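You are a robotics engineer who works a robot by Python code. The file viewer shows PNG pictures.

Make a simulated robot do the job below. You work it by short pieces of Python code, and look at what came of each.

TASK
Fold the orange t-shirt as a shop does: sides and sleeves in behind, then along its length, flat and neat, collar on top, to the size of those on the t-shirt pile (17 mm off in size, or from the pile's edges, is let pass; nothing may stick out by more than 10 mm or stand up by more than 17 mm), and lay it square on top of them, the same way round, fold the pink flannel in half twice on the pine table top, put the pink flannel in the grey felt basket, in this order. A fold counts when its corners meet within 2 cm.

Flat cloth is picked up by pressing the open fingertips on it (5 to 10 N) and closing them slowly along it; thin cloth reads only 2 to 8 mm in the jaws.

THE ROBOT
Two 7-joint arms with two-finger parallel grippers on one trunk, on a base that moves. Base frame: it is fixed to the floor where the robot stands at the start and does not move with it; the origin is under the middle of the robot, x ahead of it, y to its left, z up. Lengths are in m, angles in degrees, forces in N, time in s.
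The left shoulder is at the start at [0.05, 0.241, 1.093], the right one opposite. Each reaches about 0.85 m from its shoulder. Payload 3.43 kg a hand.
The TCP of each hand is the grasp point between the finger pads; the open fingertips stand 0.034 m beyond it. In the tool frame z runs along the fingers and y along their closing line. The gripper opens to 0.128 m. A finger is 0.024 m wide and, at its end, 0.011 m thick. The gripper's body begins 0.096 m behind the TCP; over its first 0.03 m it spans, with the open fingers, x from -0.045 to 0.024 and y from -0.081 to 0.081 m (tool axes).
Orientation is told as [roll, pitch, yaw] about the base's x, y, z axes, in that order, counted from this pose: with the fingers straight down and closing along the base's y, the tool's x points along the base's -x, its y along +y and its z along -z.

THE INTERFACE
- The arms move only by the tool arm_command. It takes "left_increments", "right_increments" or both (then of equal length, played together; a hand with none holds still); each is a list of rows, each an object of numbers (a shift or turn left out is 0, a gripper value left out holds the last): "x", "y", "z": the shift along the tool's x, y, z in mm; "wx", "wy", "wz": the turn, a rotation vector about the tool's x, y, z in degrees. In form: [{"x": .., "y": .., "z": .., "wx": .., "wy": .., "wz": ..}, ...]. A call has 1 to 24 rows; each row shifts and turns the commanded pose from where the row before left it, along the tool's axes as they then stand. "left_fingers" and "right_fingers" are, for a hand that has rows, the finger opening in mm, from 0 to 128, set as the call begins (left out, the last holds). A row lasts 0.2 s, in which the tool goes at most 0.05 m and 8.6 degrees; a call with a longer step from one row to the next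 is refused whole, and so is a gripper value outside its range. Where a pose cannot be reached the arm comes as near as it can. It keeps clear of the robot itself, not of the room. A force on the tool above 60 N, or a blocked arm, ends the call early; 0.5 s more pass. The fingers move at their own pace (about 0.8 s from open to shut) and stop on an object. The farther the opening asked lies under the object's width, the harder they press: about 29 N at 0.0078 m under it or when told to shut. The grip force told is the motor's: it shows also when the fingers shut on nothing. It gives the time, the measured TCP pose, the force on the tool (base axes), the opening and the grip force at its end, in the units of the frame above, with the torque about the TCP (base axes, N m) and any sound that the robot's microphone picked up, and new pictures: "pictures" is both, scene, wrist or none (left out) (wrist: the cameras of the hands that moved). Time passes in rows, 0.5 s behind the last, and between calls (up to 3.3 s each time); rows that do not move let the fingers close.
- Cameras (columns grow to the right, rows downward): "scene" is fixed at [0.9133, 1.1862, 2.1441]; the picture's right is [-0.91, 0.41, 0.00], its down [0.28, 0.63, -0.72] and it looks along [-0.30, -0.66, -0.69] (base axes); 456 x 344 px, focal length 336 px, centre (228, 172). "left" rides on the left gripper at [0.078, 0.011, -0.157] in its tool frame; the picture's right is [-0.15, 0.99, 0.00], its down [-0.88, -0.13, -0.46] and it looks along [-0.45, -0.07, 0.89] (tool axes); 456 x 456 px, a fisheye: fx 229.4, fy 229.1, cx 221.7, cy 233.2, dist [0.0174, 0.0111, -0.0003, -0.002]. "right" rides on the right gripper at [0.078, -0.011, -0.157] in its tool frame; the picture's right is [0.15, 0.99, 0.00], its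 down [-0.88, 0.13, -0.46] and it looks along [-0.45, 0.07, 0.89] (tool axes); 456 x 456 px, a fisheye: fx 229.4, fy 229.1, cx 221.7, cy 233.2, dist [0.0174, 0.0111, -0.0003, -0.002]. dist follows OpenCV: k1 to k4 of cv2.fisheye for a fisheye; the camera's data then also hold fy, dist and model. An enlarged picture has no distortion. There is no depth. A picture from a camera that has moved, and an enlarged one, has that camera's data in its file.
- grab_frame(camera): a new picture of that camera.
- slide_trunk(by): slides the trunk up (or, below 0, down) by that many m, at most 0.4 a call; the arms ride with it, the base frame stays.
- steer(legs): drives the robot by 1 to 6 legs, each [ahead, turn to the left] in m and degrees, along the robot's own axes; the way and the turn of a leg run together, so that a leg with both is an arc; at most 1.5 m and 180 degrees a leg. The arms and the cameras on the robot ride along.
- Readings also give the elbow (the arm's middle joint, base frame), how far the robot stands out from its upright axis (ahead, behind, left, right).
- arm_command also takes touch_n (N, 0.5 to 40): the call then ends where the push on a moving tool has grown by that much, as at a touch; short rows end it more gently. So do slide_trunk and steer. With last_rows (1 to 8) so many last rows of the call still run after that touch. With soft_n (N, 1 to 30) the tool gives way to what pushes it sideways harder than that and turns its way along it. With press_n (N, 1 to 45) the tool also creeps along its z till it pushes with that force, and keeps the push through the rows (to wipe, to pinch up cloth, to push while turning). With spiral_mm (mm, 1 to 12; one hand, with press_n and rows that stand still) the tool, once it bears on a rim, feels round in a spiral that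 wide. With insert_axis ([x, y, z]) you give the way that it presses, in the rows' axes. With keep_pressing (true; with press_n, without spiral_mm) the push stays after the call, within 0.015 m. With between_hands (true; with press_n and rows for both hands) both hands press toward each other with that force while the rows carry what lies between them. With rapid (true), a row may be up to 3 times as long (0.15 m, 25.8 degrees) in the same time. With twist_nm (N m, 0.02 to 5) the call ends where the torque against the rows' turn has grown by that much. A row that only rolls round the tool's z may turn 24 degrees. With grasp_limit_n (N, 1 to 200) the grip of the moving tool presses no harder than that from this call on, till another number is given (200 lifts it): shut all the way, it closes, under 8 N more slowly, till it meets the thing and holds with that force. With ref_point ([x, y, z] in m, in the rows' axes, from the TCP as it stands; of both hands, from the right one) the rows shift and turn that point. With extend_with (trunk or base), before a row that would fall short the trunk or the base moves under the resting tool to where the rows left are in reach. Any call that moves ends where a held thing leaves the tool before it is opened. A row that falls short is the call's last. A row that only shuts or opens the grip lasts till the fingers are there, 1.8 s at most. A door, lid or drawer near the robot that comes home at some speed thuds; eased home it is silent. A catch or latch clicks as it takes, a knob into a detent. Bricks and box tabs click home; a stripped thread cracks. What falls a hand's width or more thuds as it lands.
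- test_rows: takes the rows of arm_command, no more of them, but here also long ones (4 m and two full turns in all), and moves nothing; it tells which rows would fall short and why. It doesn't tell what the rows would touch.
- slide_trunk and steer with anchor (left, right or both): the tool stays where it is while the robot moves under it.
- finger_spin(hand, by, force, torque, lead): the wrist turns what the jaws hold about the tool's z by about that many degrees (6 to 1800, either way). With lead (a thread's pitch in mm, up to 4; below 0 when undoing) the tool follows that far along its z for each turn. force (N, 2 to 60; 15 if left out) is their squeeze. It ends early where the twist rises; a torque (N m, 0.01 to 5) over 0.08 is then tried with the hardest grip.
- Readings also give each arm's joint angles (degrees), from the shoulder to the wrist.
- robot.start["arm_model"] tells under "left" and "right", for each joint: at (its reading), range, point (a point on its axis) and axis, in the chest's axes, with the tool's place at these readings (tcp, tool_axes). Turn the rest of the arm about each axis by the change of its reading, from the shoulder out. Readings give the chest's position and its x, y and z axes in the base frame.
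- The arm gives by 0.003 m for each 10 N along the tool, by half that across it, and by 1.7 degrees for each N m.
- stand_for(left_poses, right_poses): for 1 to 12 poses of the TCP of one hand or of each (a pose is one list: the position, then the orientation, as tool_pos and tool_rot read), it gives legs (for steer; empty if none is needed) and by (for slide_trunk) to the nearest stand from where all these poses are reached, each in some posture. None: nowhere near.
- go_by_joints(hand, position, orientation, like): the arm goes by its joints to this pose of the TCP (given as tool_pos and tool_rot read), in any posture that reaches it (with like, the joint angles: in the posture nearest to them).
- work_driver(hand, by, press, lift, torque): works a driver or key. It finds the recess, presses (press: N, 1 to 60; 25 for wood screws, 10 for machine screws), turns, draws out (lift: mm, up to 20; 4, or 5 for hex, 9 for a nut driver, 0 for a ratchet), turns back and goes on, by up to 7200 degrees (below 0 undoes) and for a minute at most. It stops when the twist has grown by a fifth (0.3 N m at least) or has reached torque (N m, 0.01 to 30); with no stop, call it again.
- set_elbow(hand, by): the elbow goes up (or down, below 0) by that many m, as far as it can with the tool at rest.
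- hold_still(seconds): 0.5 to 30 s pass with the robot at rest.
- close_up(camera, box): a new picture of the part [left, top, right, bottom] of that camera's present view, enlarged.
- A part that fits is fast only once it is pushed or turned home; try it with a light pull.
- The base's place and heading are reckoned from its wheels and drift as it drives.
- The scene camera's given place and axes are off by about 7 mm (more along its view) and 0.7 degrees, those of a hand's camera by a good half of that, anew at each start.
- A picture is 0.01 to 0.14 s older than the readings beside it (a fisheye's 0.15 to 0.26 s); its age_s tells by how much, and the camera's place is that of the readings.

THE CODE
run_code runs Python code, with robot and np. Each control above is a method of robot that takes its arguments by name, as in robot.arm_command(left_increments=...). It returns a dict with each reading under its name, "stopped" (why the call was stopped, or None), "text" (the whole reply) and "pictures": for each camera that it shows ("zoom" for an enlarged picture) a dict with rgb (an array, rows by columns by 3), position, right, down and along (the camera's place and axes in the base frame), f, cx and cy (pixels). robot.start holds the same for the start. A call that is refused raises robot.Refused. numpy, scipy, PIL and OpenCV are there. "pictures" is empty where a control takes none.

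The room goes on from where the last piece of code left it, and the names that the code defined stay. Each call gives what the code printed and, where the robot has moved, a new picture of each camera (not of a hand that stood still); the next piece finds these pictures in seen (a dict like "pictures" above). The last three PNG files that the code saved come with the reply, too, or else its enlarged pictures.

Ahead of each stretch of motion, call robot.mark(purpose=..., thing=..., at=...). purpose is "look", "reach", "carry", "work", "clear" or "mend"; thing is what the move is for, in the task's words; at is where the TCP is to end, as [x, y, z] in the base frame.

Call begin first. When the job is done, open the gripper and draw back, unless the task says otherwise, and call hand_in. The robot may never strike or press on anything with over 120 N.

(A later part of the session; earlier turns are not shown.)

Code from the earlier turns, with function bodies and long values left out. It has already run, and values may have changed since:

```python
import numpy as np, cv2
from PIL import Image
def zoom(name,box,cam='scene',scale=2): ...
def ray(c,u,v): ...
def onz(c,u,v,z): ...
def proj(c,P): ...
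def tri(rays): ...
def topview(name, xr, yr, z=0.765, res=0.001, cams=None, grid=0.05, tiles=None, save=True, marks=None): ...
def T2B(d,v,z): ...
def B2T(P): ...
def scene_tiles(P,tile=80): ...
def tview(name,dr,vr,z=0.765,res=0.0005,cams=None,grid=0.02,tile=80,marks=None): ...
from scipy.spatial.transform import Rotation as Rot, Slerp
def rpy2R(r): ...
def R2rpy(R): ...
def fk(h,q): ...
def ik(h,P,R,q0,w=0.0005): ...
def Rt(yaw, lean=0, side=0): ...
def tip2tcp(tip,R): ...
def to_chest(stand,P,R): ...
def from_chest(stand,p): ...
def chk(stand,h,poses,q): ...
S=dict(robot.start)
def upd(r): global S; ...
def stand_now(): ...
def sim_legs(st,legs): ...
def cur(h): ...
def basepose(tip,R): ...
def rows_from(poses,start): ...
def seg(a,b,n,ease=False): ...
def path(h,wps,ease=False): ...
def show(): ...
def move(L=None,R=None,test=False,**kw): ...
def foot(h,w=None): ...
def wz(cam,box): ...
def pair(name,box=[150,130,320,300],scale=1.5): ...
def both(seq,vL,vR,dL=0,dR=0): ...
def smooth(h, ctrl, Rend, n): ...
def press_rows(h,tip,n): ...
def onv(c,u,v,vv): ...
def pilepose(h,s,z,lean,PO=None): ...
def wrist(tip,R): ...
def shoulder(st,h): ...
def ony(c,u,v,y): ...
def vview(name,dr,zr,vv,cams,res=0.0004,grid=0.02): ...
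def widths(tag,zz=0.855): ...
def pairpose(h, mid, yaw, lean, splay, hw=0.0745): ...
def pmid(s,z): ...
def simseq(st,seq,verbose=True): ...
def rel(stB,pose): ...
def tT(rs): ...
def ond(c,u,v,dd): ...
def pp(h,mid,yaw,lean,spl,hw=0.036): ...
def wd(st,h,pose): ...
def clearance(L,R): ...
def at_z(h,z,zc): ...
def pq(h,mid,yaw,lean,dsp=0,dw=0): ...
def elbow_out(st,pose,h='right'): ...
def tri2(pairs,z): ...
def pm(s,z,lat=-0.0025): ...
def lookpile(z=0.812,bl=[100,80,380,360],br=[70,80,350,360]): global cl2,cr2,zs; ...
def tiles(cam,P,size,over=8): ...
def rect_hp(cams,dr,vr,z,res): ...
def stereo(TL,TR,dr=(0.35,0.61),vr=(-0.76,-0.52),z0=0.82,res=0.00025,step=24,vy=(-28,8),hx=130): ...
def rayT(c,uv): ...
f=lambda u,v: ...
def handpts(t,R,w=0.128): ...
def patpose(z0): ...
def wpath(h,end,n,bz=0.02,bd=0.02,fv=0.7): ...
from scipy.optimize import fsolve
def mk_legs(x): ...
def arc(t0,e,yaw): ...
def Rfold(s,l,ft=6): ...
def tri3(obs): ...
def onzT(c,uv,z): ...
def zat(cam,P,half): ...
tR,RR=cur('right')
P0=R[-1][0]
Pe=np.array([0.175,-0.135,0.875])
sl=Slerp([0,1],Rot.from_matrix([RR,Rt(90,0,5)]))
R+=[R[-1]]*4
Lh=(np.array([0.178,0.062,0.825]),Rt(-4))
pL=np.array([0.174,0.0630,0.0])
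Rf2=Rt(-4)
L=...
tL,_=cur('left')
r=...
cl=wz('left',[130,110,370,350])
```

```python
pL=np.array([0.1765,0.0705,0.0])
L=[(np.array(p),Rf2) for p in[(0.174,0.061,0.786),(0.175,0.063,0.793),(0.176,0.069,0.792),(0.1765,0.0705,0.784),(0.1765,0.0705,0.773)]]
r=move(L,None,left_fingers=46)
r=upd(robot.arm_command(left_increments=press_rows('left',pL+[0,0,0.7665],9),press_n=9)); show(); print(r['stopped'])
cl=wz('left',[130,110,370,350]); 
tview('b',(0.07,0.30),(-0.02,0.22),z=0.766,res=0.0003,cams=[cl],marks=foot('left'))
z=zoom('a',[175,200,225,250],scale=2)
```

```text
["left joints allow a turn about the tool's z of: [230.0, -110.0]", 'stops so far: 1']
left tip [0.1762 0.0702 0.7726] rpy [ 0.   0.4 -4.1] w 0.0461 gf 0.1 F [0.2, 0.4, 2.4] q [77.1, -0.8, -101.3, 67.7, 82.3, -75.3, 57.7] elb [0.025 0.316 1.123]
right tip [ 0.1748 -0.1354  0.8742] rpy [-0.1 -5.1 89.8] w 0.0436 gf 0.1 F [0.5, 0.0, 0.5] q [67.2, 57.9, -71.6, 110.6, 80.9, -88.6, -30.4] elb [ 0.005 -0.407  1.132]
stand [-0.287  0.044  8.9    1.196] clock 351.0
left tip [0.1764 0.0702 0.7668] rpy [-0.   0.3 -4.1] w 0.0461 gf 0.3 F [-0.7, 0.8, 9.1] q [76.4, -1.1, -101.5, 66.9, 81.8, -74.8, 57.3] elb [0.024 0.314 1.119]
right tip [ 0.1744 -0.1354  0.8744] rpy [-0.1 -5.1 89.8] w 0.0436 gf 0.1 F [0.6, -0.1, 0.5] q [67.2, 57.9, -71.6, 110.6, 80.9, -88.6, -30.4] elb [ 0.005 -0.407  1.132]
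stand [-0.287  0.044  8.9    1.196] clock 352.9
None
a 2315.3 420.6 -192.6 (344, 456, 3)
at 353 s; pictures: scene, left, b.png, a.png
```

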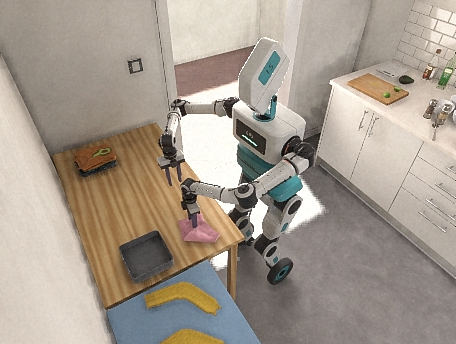

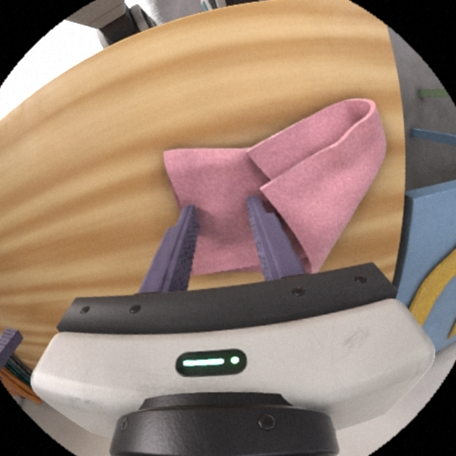

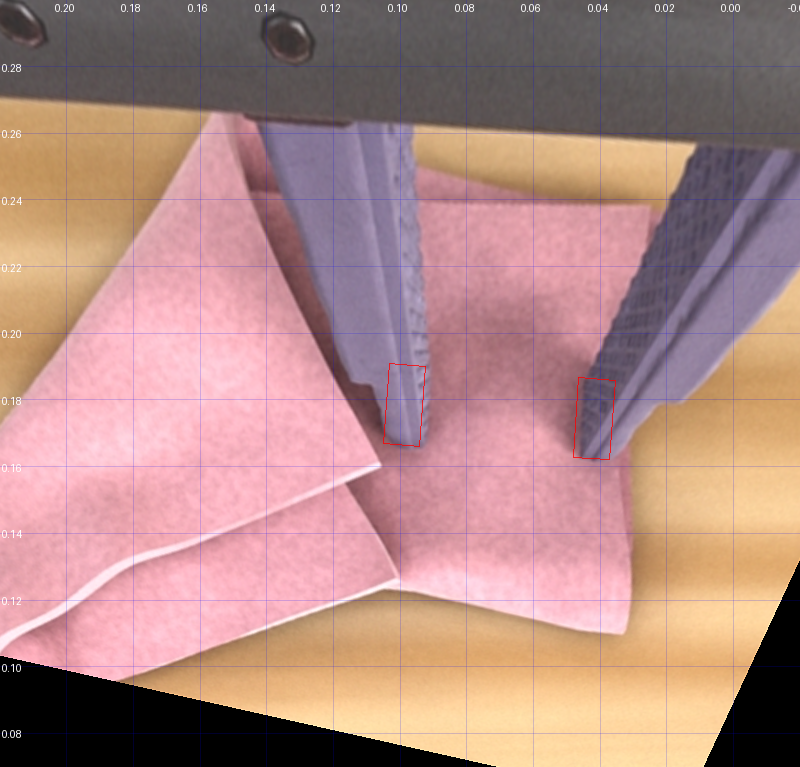

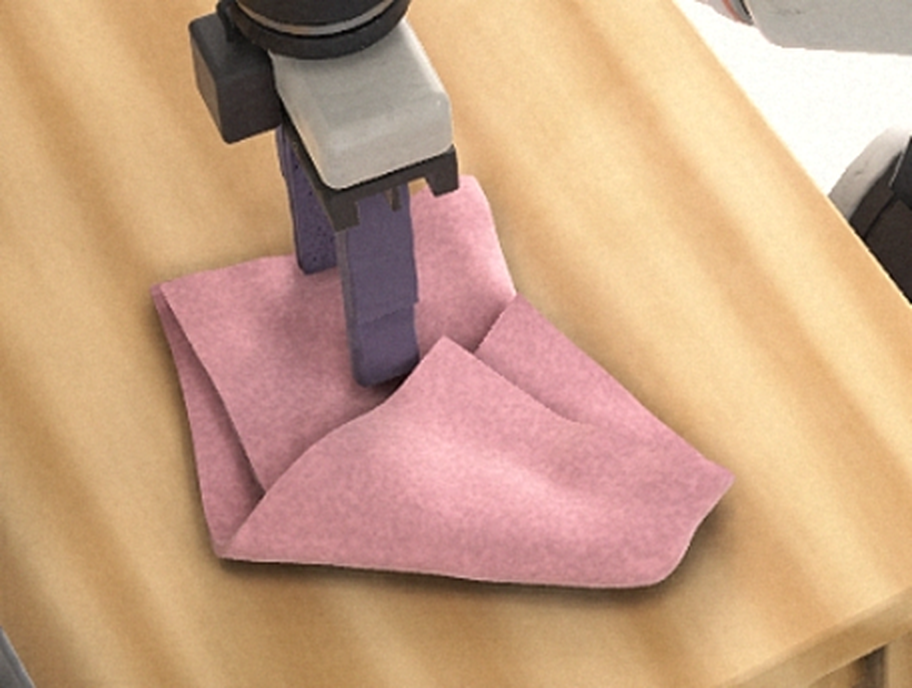

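```python
r=upd(robot.arm_command(left_increments=[dict(x=0)]*8,press_n=9,left_fingers=0,grasp_limit_n=7.5)); show()
if S['left_gripper_width']>0.009:
    tL,_=cur('left')
    zz=[0.768,0.773,0.785,0.805,0.83,0.858,0.886,0.913,0.936,0.955,0.968,0.975]
    L=[(np.array([tL[0]+0.012*i/11,tL[1]+0.07*(i/11)**1.3,z]),Rt(-4+4*i/11)) for i,z in enumerate(zz)]
    r=move(L,None,grasp_limit_n=25)
cl=wz('left',[130,110,370,350]); Image.fromarray(cl['rgb']).resize((912,912),Image.LANCZOS).save('c.png')
z=zoom('a',[165,175,245,260],scale=2)
```

```text
left tip [0.1774 0.0697 0.7666] rpy [-0.1  0.  -3.8] w 0.0142 gf 4.9 F [-0.9, 0.0, 9.0] q [76.2, -0.9, -101.3, 67.1, 81.4, -74.6, 57.8] elb [0.024 0.315 1.118]
right tip [ 0.1744 -0.1354  0.8745] rpy [-0.1 -5.1 89.8] w 0.0436 gf 0.1 F [0.6, 0.0, 0.6] q [67.2, 57.9, -71.6, 110.6, 80.9, -88.6, -30.4] elb [ 0.005 -0.407  1.132]
stand [-0.287  0.044  8.9    1.196] clock 357.5
["left joints allow a turn about the tool's z of: [230.0, -110.0]", 'stops so far: 1']
left tip [0.1896 0.1401 0.9716] rpy [ 0.3  0.2 -0.2] w 0.0094 gf 22.1 F [0.0, 0.5, 1.6] q [94.9, 12.0, -88.3, 79.7, 94.2, -93.8, 58.7] elb [0.019 0.385 1.222]
right tip [ 0.1746 -0.1355  0.8739] rpy [ 0.  -5.1 89.8] w 0.0436 gf 0.1 F [0.0, -1.0, 0.8] q [67.2, 58.0, -71.6, 110.6, 81.0, -88.6, -30.4] elb [ 0.005 -0.407  1.131]
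stand [-0.287  0.044  8.9    1.195] clock 360.3
a 1361.9 321.1 -12.1 (344, 456, 3)
at 362 s; pictures: scene, left, c.png, a.png
```

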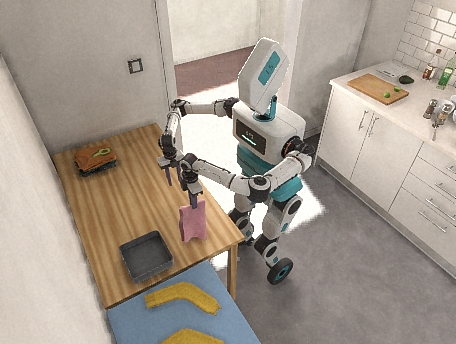

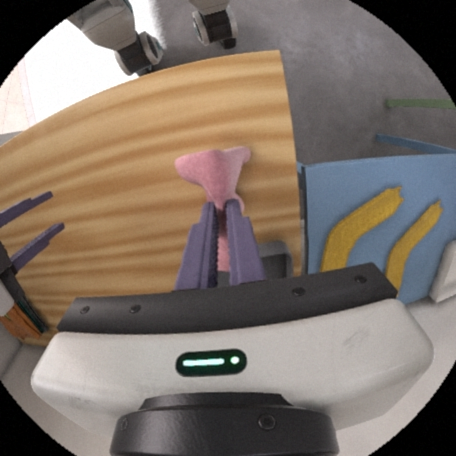

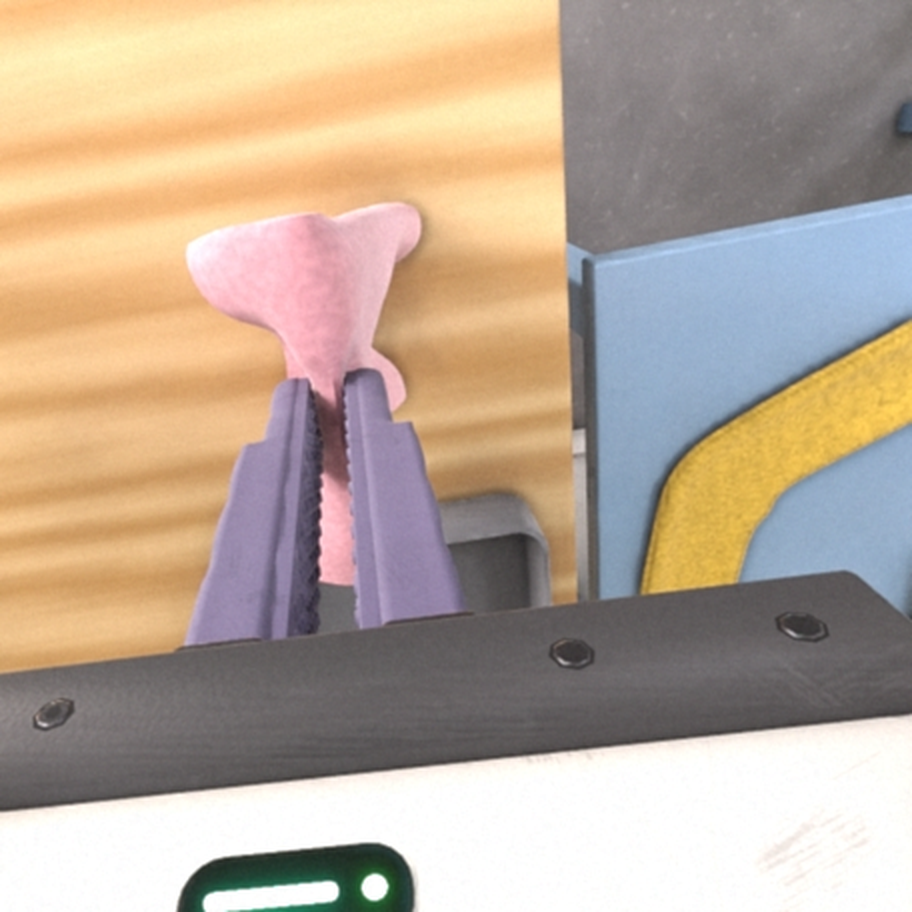

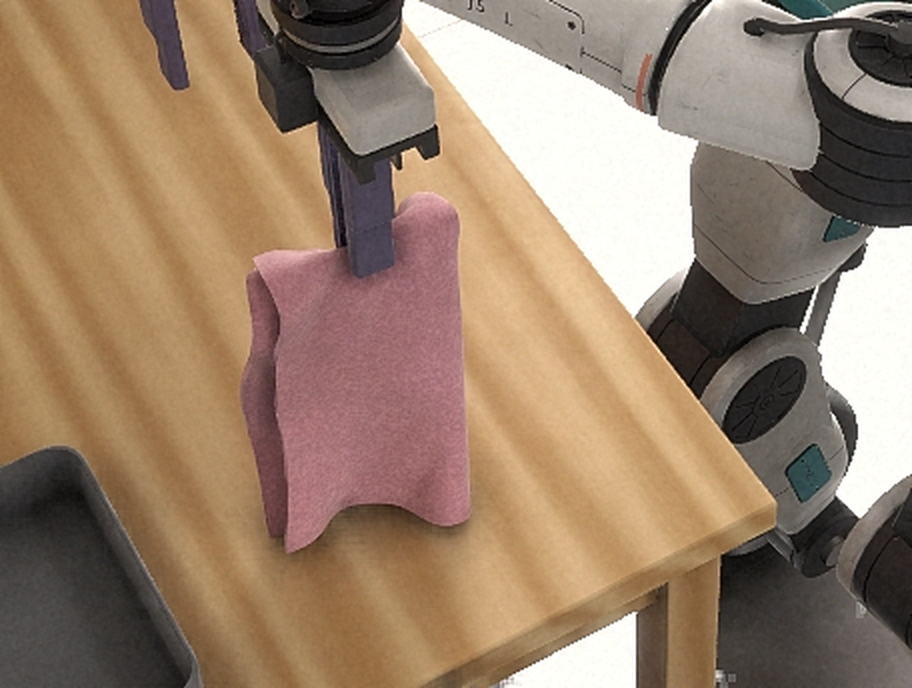

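```python
tL,_=cur('left')
wp=[(0.134,0.969),(0.120,0.963),(0.103,0.953),(0.087,0.940),(0.073,0.924),(0.061,0.907),(0.050,0.890),(0.040,0.873),(0.031,0.857),(0.023,0.843),(0.017,0.832),(0.014,0.826)]
L=[(np.array([0.190+0.008*i/11,v,z]),Rt(0,0,0)) for i,(v,z) in enumerate(wp)]
R=smooth('right',[(0.172,-0.165,0.875),(0.17,-0.18,0.875)],Rt(90,0,5),12)
print(clearance(L,R)); r=move(L,R,test=True)
if 'every row' in r['text'] and min(clearance(L,R))>0.03:
    robot.mark(purpose='work',thing='pink flannel',at=basepose(np.array([0.195,0.11,0.787]),Rt(0))[0])
    r=move(L,R)
    cl=wz('left',[130,90,410,370]); Image.fromarray(cl['rgb']).resize((912,912),Image.LANCZOS).save('c.png')
    tview('b',(0.09,0.30),(-0.04,0.24),z=0.765,res=0.0003,cams=[cl],marks=foot('left'))
    z=zoom('a',[170,195,230,255],scale=2)
```

```text
[0.139, 0.129, 0.117, 0.104, 0.094, 0.087, 0.081, 0.075, 0.071, 0.071, 0.074, 0.076]
every row is in reach
["left joints allow a turn about the tool's z of: [230.0, -110.0]", "right joints allow a turn about the tool's z of: [210.0, -130.0]", 'stops so far: 1']
left tip [0.1976 0.0134 0.8258] rpy [-0.   0.1  0.1] w 0.0094 gf 22.3 F [-1.0, 0.8, 1.6] q [80.9, -11.9, -97.2, 54.9, 85.8, -80.7, 58.8] elb [0.028 0.256 1.146]
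right tip [ 0.1704 -0.1798  0.8748] rpy [-0.1 -5.1 89.8] w 0.0436 gf 0.1 F [-0.3, 0.6, 0.8] q [65.6, 65.3, -70.4, 111.7, 82.7, -87.0, -36.4] elb [-0.024 -0.434  1.142]
stand [-0.287  0.044  8.9    1.196] clock 366.6
a 1929.4 388.5 -131.9 (344, 456, 3)
at 367 s; pictures: scene, right, left, c.png, b.png, a.png
```

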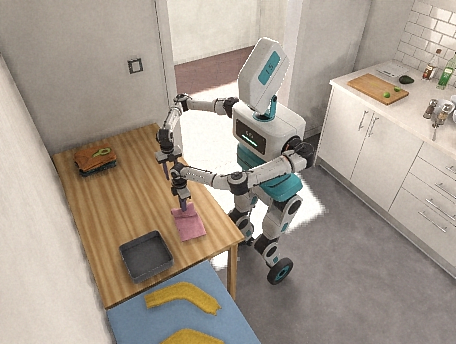

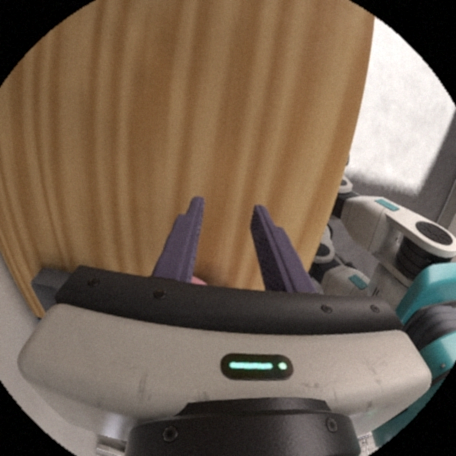

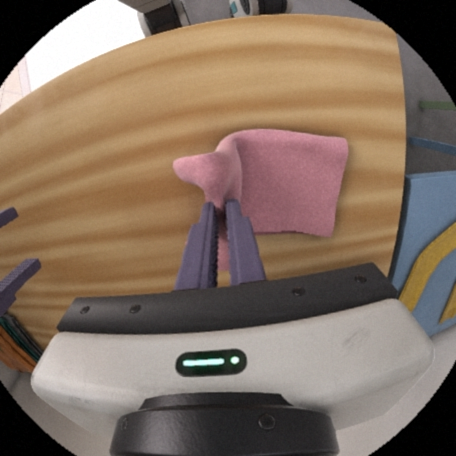

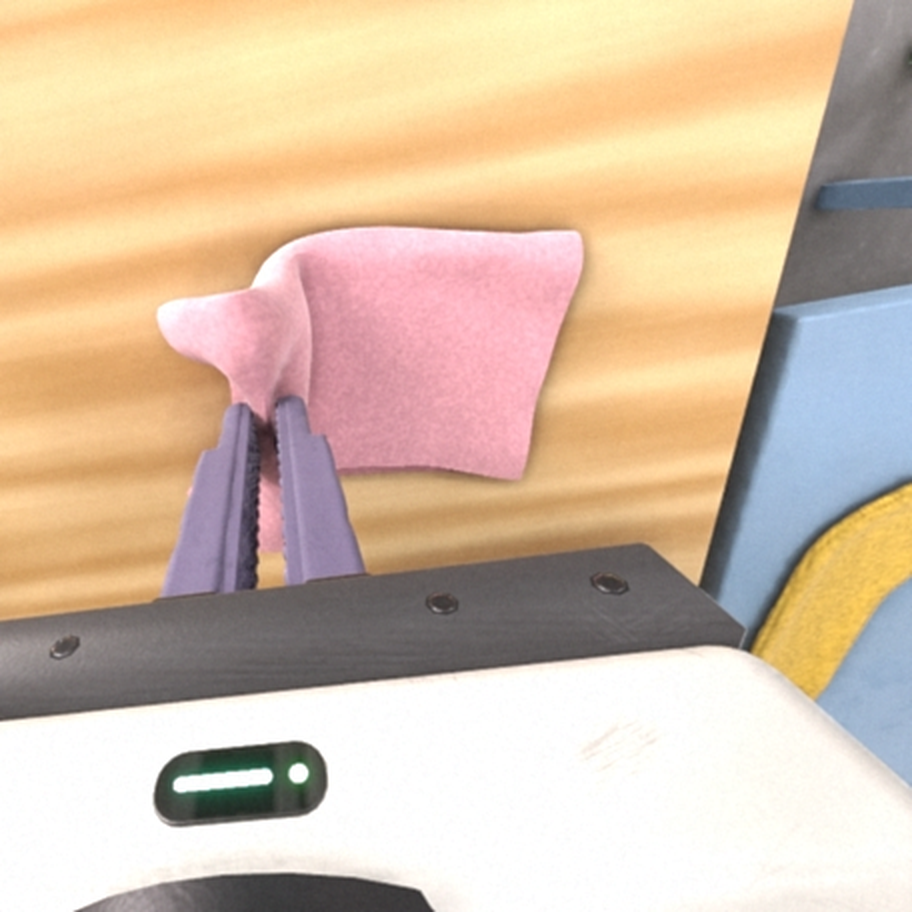

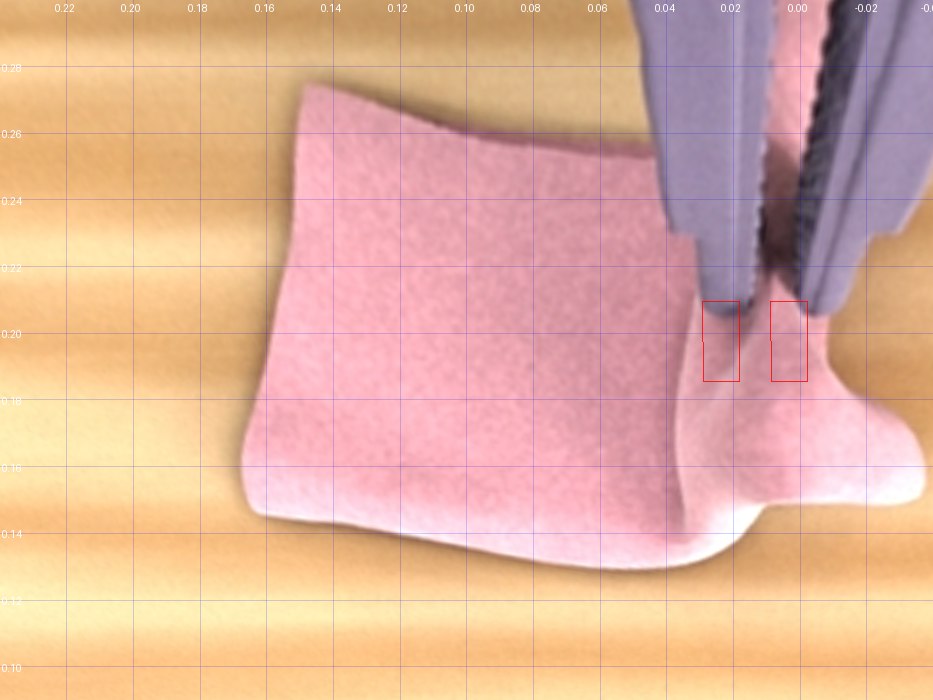

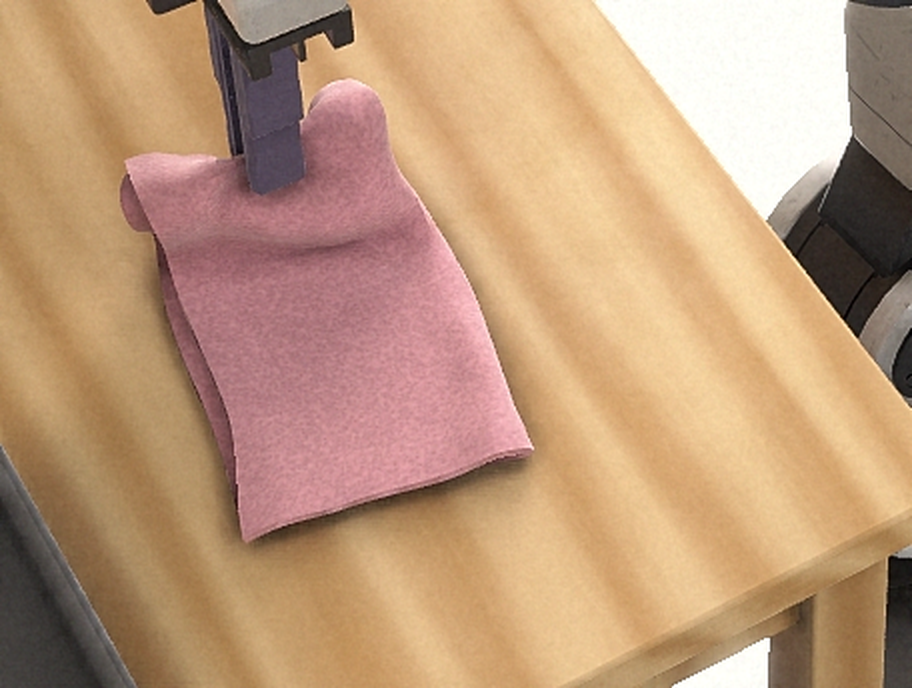

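```python
tL,_=cur('left'); FY2=-7.0; ex=np.array([np.sin(np.radians(8)),np.cos(np.radians(8)),0]); E=np.array([0.2005,0.083,0.0])
def Rlay(l,yaw=FY2): return Rot.from_euler('z',yaw,degrees=True).as_matrix()@Rt(0,0,-l)
wp=[(-0.068,0.828,2,0.1),(-0.062,0.832,7,0.25),(-0.053,0.834,13,0.4),(-0.043,0.833,20,0.55),(-0.032,0.829,27,0.7),(-0.022,0.822,34,0.85),(-0.013,0.812,40,1),(-0.006,0.801,45,1),(-0.002,0.792,48,1),(0,0.787,50,1)]
off=(tL-(E+ex*-0.0705)); off[2]=0; print(off)
L=[]
for a_,z,l,s in wp:
    p=E+ex*a_+off*(1-s); p[2]=z; L.append((p,Rlay(l,FY2*s)))
print([round(float(handpts(*p)[:,2].min()),3) for p in L])
r=move(L+[(E+ex*0.11+[0,0,0.83],Rlay(45))],None,test=True)
if 'every row' in r['text']:
    r=move(L,None)
    cl=wz('left',[100,90,380,370]); Image.fromarray(cl['rgb']).resize((912,912),Image.LANCZOS).save('c.png')
    tview('b',(0.09,0.30),(-0.04,0.24),z=0.765,res=0.0003,cams=[cl],marks=foot('left'))
    z=zoom('a',[170,195,230,255],scale=2)
```

```text
[0.00690398 0.00022932 0.        ]
[0.825, 0.822, 0.816, 0.805, 0.792, 0.777, 0.76, 0.744, 0.732, 0.725]
every row is in reach
["left joints allow a turn about the tool's z of: [170.0, -180.0]", 'stops so far: 1']
left tip [0.2005 0.0836 0.787 ] rpy [-50.1   0.1  -6.7] w 0.0097 gf 24.0 F [-1.8, 0.3, 1.6] q [56.5, 18.7, -73.0, 57.5, 112.1, -65.4, 4.1] elb [-0.039  0.412  1.035]
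right tip [ 0.1704 -0.1797  0.8749] rpy [-0.1 -5.1 89.8] w 0.0436 gf 0.0 F [-0.5, 0.3, 0.9] q [65.6, 65.3, -70.4, 111.7, 82.7, -87.0, -36.3] elb [-0.024 -0.433  1.142]
stand [-0.287  0.044  8.9    1.196] clock 369.0
a 1929.4 388.5 -131.9 (344, 456, 3)
at 369 s; pictures: scene, left, c.png, b.png, a.png
```

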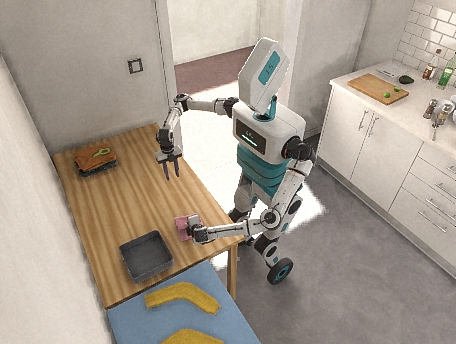

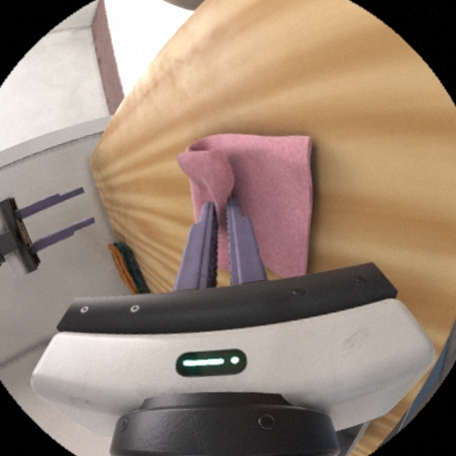

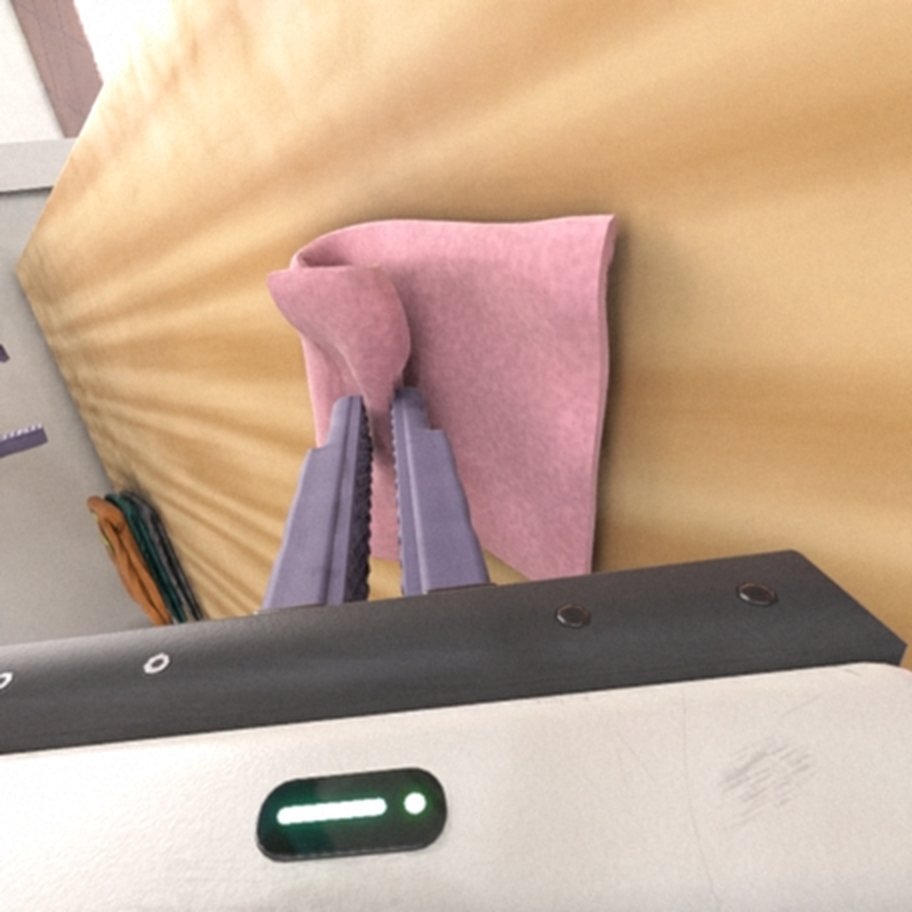

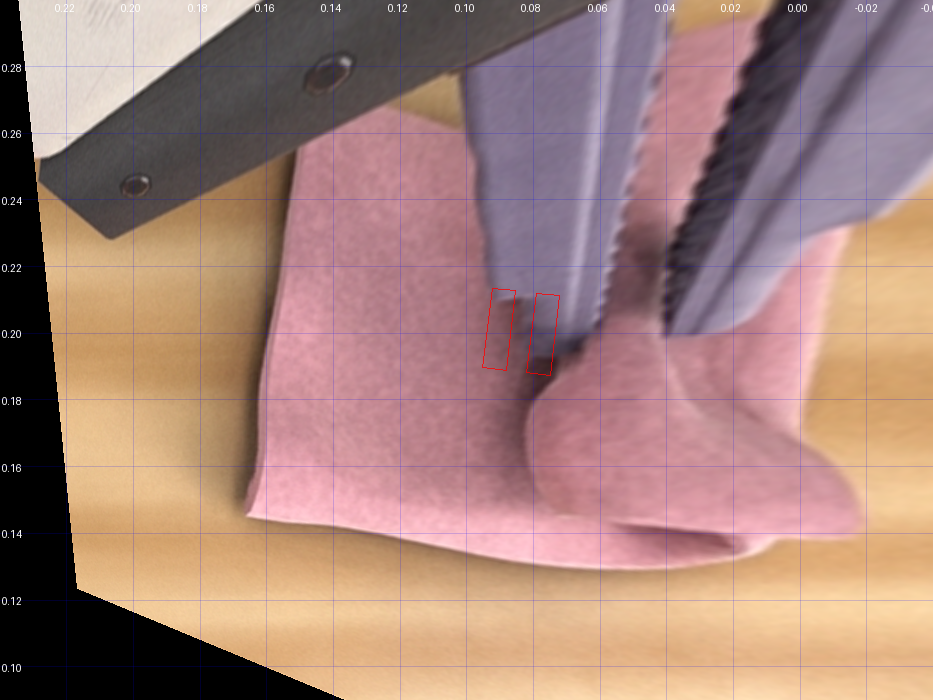

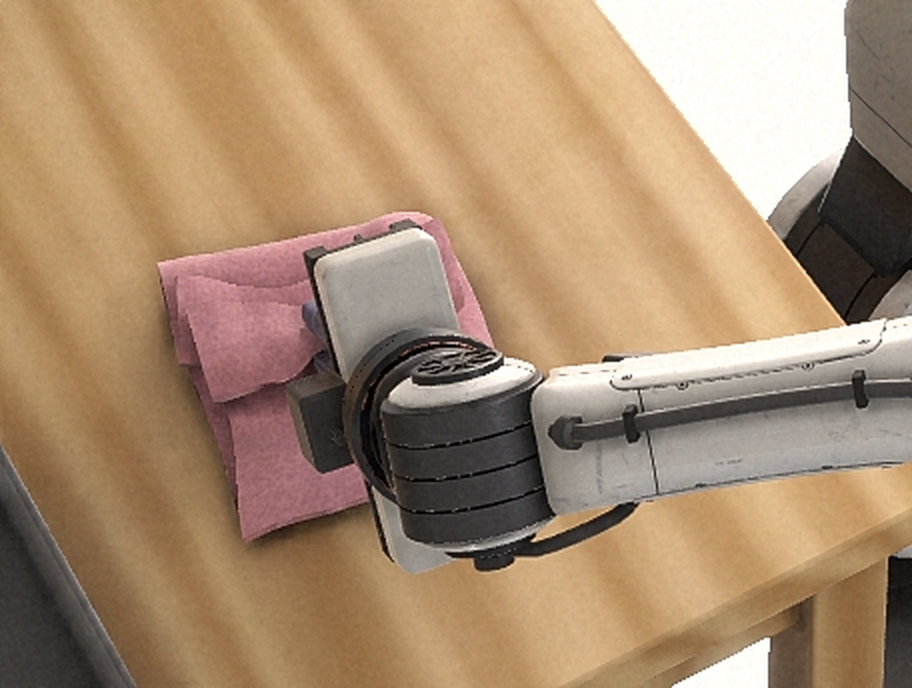

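```python
o=B2T(np.array(cl['position'])); print('left cam',o)
# free end's far corner as reference for the scene camera
ref=onzT(z,(243,541),0.766); print('scene far corner',ref)
off2=np.array([0.274,0.147,0.766])-ref; print(off2)
os_=B2T(np.array(z['position']))+off2
for uv,dd,va in[((200,256),0.245,None),((290,241),0.20,0.0),((380,217),0.16,None)]:
    P=onzT(z,uv,0.765)+off2; print('scene silhouette on table plane',P)
cz=zat('left',(0.19,0.03,0.775),50); tview('b',(0.11,0.28),(-0.06,0.10),z=0.765,res=0.00025,cams=[cz])
def fit(vs,vl,z0=0.760):
    # circle resting on the table, tangent to both sight lines (in the v-z plane)
    def f(x):
        c=np.array([x[0],z0+x[1]]); out=[]
        for cam,v in((os_,vs),(o,vl)):
            a=np.array([v,0.765]); u=np.array([cam[1],cam[2]])-a; u/=np.linalg.norm(u); n=np.array([-u[1],u[0]])
            out.append(-(c-a)@n-x[1])
        return out
    return fsolve(f,[0.03,0.01])
```

```text
left cam [0.14096527 0.24331929 0.90172147]
scene far corner [0.27996038 0.13477306 0.766     ]
[-0.00596038  0.01222694  0.        ]
scene silhouette on table plane [ 0.22401767 -0.00367258  0.765     ]
scene silhouette on table plane [0.18520496 0.00962643 0.765     ]
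scene silhouette on table plane [0.14371604 0.01829486 0.765     ]
at 369 s; pictures: b.png
```

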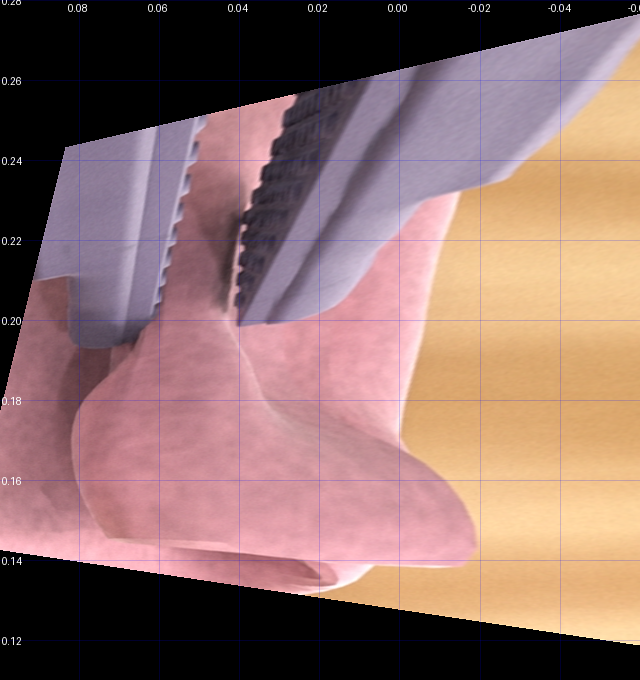

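```python
wp=[(-0.004,0.797,48),(-0.010,0.813,44),(-0.016,0.829,40),(-0.018,0.840,38),(-0.010,0.838,40),(0.001,0.826,43),(0.009,0.812,46),(0.014,0.798,49),(0.016,0.788,50)]
L=[]
for a_,z_,l in wp:
    p=E+ex*a_; p[2]=z_; L.append((p,Rlay(l)))
r=move(L,None)
cl=wz('left',[100,90,380,370]); Image.fromarray(cl['rgb']).resize((912,912),Image.LANCZOS).save('c.png')
tview('b',(0.09,0.30),(-0.04,0.24),z=0.765,res=0.0003,cams=[cl],marks=foot('left'))
z=zoom('a',[170,195,230,255],scale=2)
```

```text
["left joints allow a turn about the tool's z of: [170.0, -180.0]", 'stops so far: 1']
left tip [0.2027 0.0982 0.7876] rpy [-50.1  -0.1  -7.4] w 0.0097 gf 24.0 F [-1.4, 0.6, 2.7] q [57.1, 19.4, -73.0, 55.9, 113.5, -67.3, 1.6] elb [-0.038  0.416  1.038]
right tip [ 0.1704 -0.1798  0.8748] rpy [ 0.  -5.1 89.8] w 0.0436 gf 0.1 F [-0.2, 0.2, 0.9] q [65.6, 65.3, -70.4, 111.7, 82.7, -87.0, -36.3] elb [-0.024 -0.433  1.141]
stand [-0.287  0.044  8.9    1.196] clock 371.2
a 1929.4 388.5 -131.9 (344, 456, 3)
at 371 s; pictures: scene, left, c.png, b.png, a.png
```

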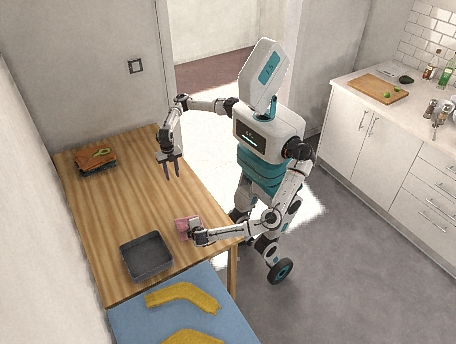

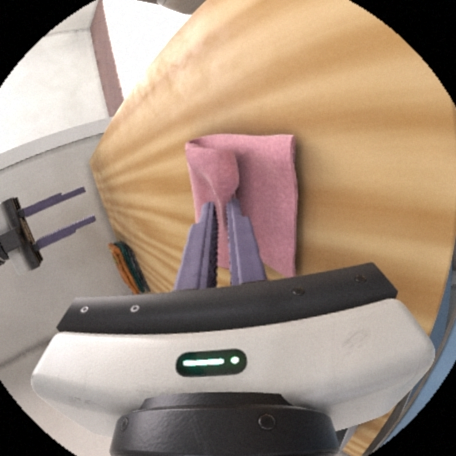

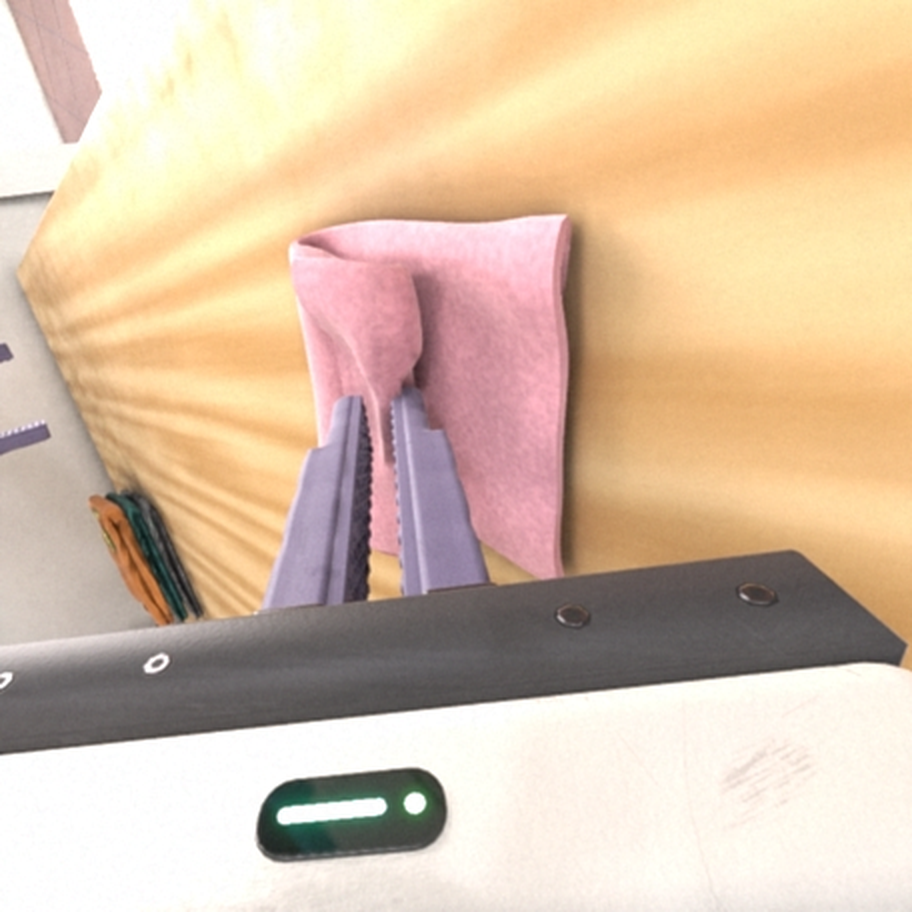

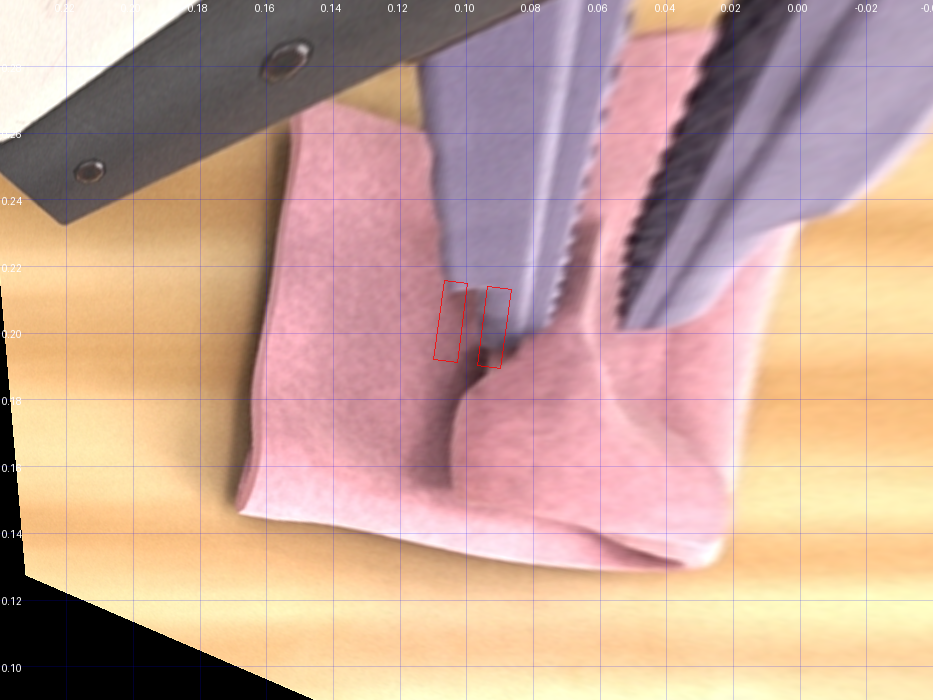

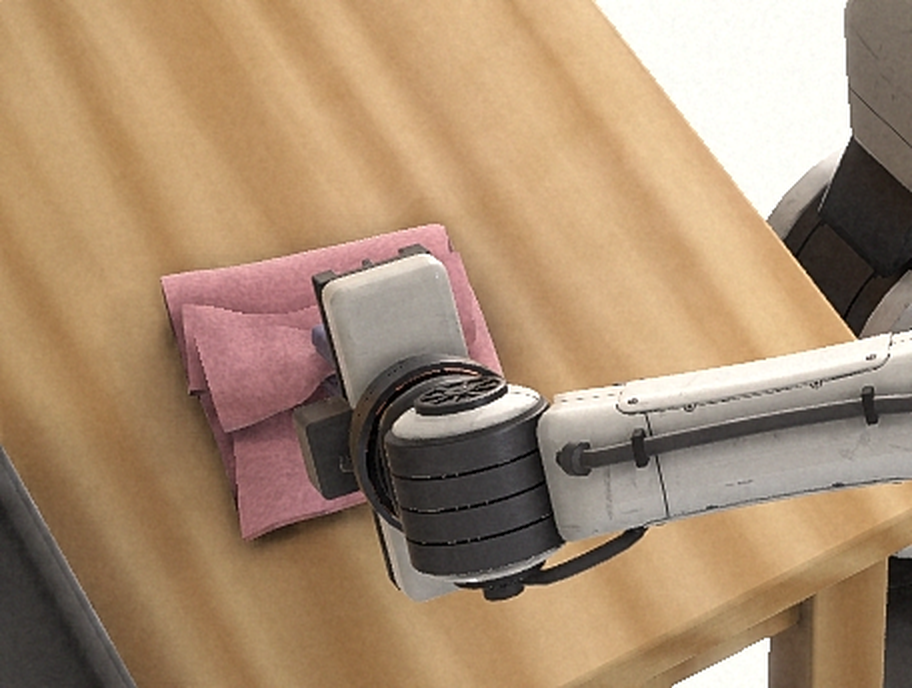

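```python
print(cur('left')[0], cur('right')[0], stand_now())
```

```text
[0.2026893  0.09824173 0.78759075] [ 0.17038841 -0.17980684  0.8748346 ] (np.float64(-0.28741009047159055), np.float64(0.04380944015818001), np.float64(8.9), 1.1956)
at 371 s; pictures: none, as the robot has not moved
```

```python
cs=zat('scene',(0.21,0.09,0.775),40); cl=zat('left',(0.21,0.09,0.775),110); cr=zat('right',(0.21,0.09,0.775),80)
def sv(c,name,s=2):
    Image.fromarray(c['rgb']).resize((c['rgb'].shape[1]*s,c['rgb'].shape[0]*s),Image.LANCZOS).save(name+'.png')
sv(cs,'a_s'); sv(cl,'a_l'); sv(cr,'a_r')
```

```text
at 371 s; pictures: a_s.png, a_l.png, a_r.png
```

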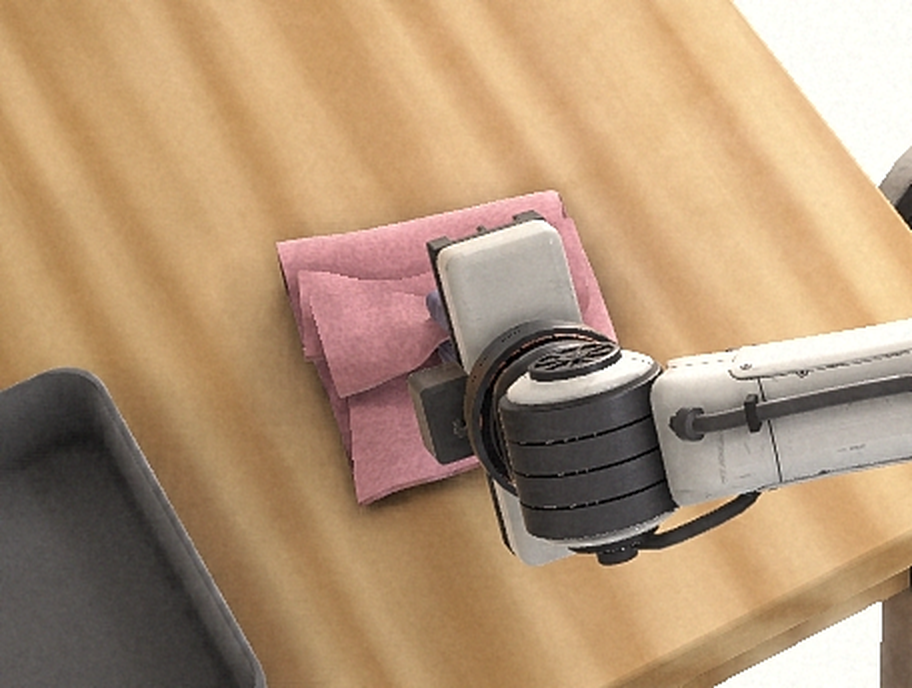

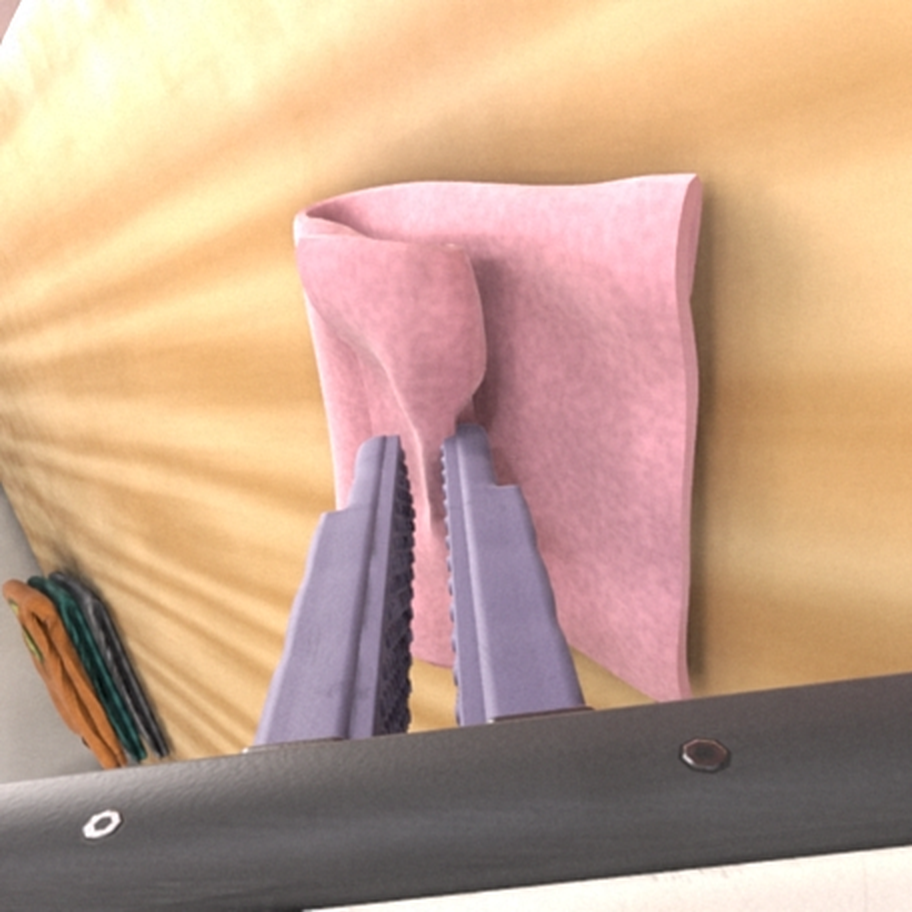

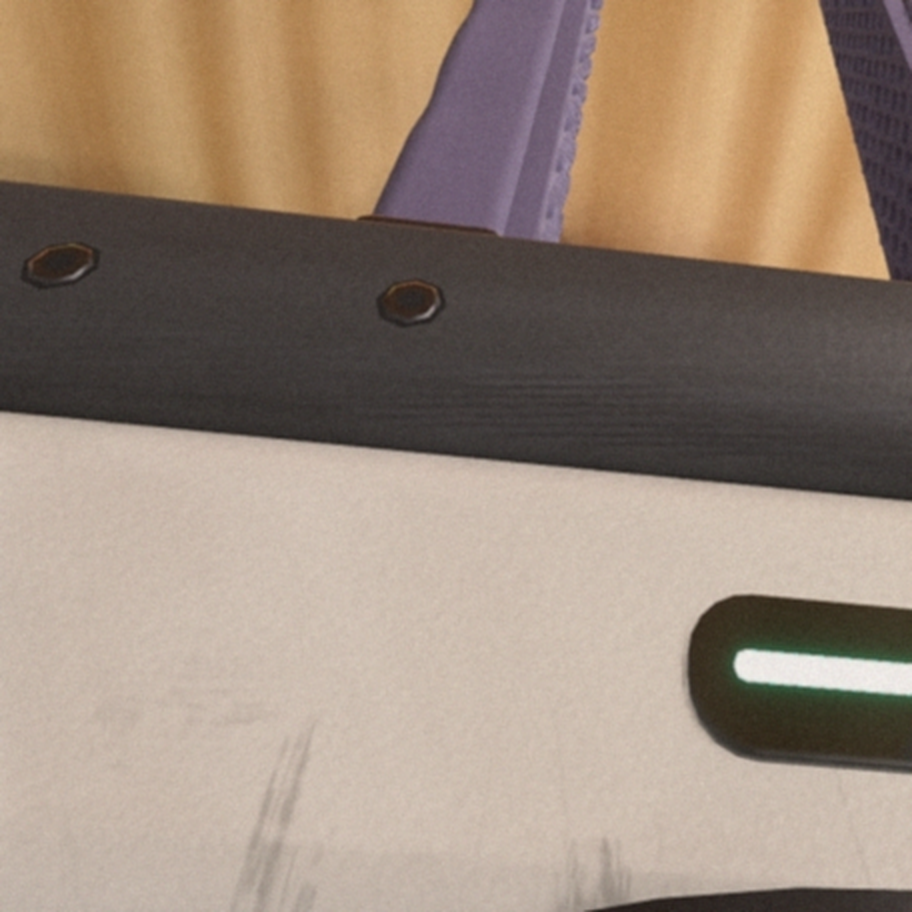

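```python
cs2=zat('scene',(0.255,0.075,0.775),22); sv(cs2,'a_s2')
raw,cams=tview('a_t',(0.10,0.32),(-0.02,0.20),z=0.768,res=0.00025,cams=[cs])
print('near fold',onzT(cl,(297,222),0.772),'near end',onzT(cl,(697,175),0.767))
for nm,uv,z in [('fold far',(277,242),0.772),('fold near',(556,190),0.772),('end far',(360,503),0.765),('flap far',(335,398),0.80),('flap far low',(305,357),0.772),('Z',(298,272),0.785)]:
    print(nm,onzT(cs,uv,z)+np.array([-0.006,0.012,0]))
```

```text
near fold [0.1324009  0.03959666 0.772     ] near end [0.14614194 0.16979304 0.767     ]
fold far [0.2454685  0.00286844 0.772     ]
fold near [0.12343996 0.04139457 0.772     ]
end far [0.27252095 0.14521058 0.765     ]
flap far [0.26621082 0.11490501 0.8       ]
flap far low [0.26171763 0.06792505 0.772     ]
Z [0.24763451 0.03337521 0.785     ]
at 371 s; pictures: a_s2.png, a_t.png
```

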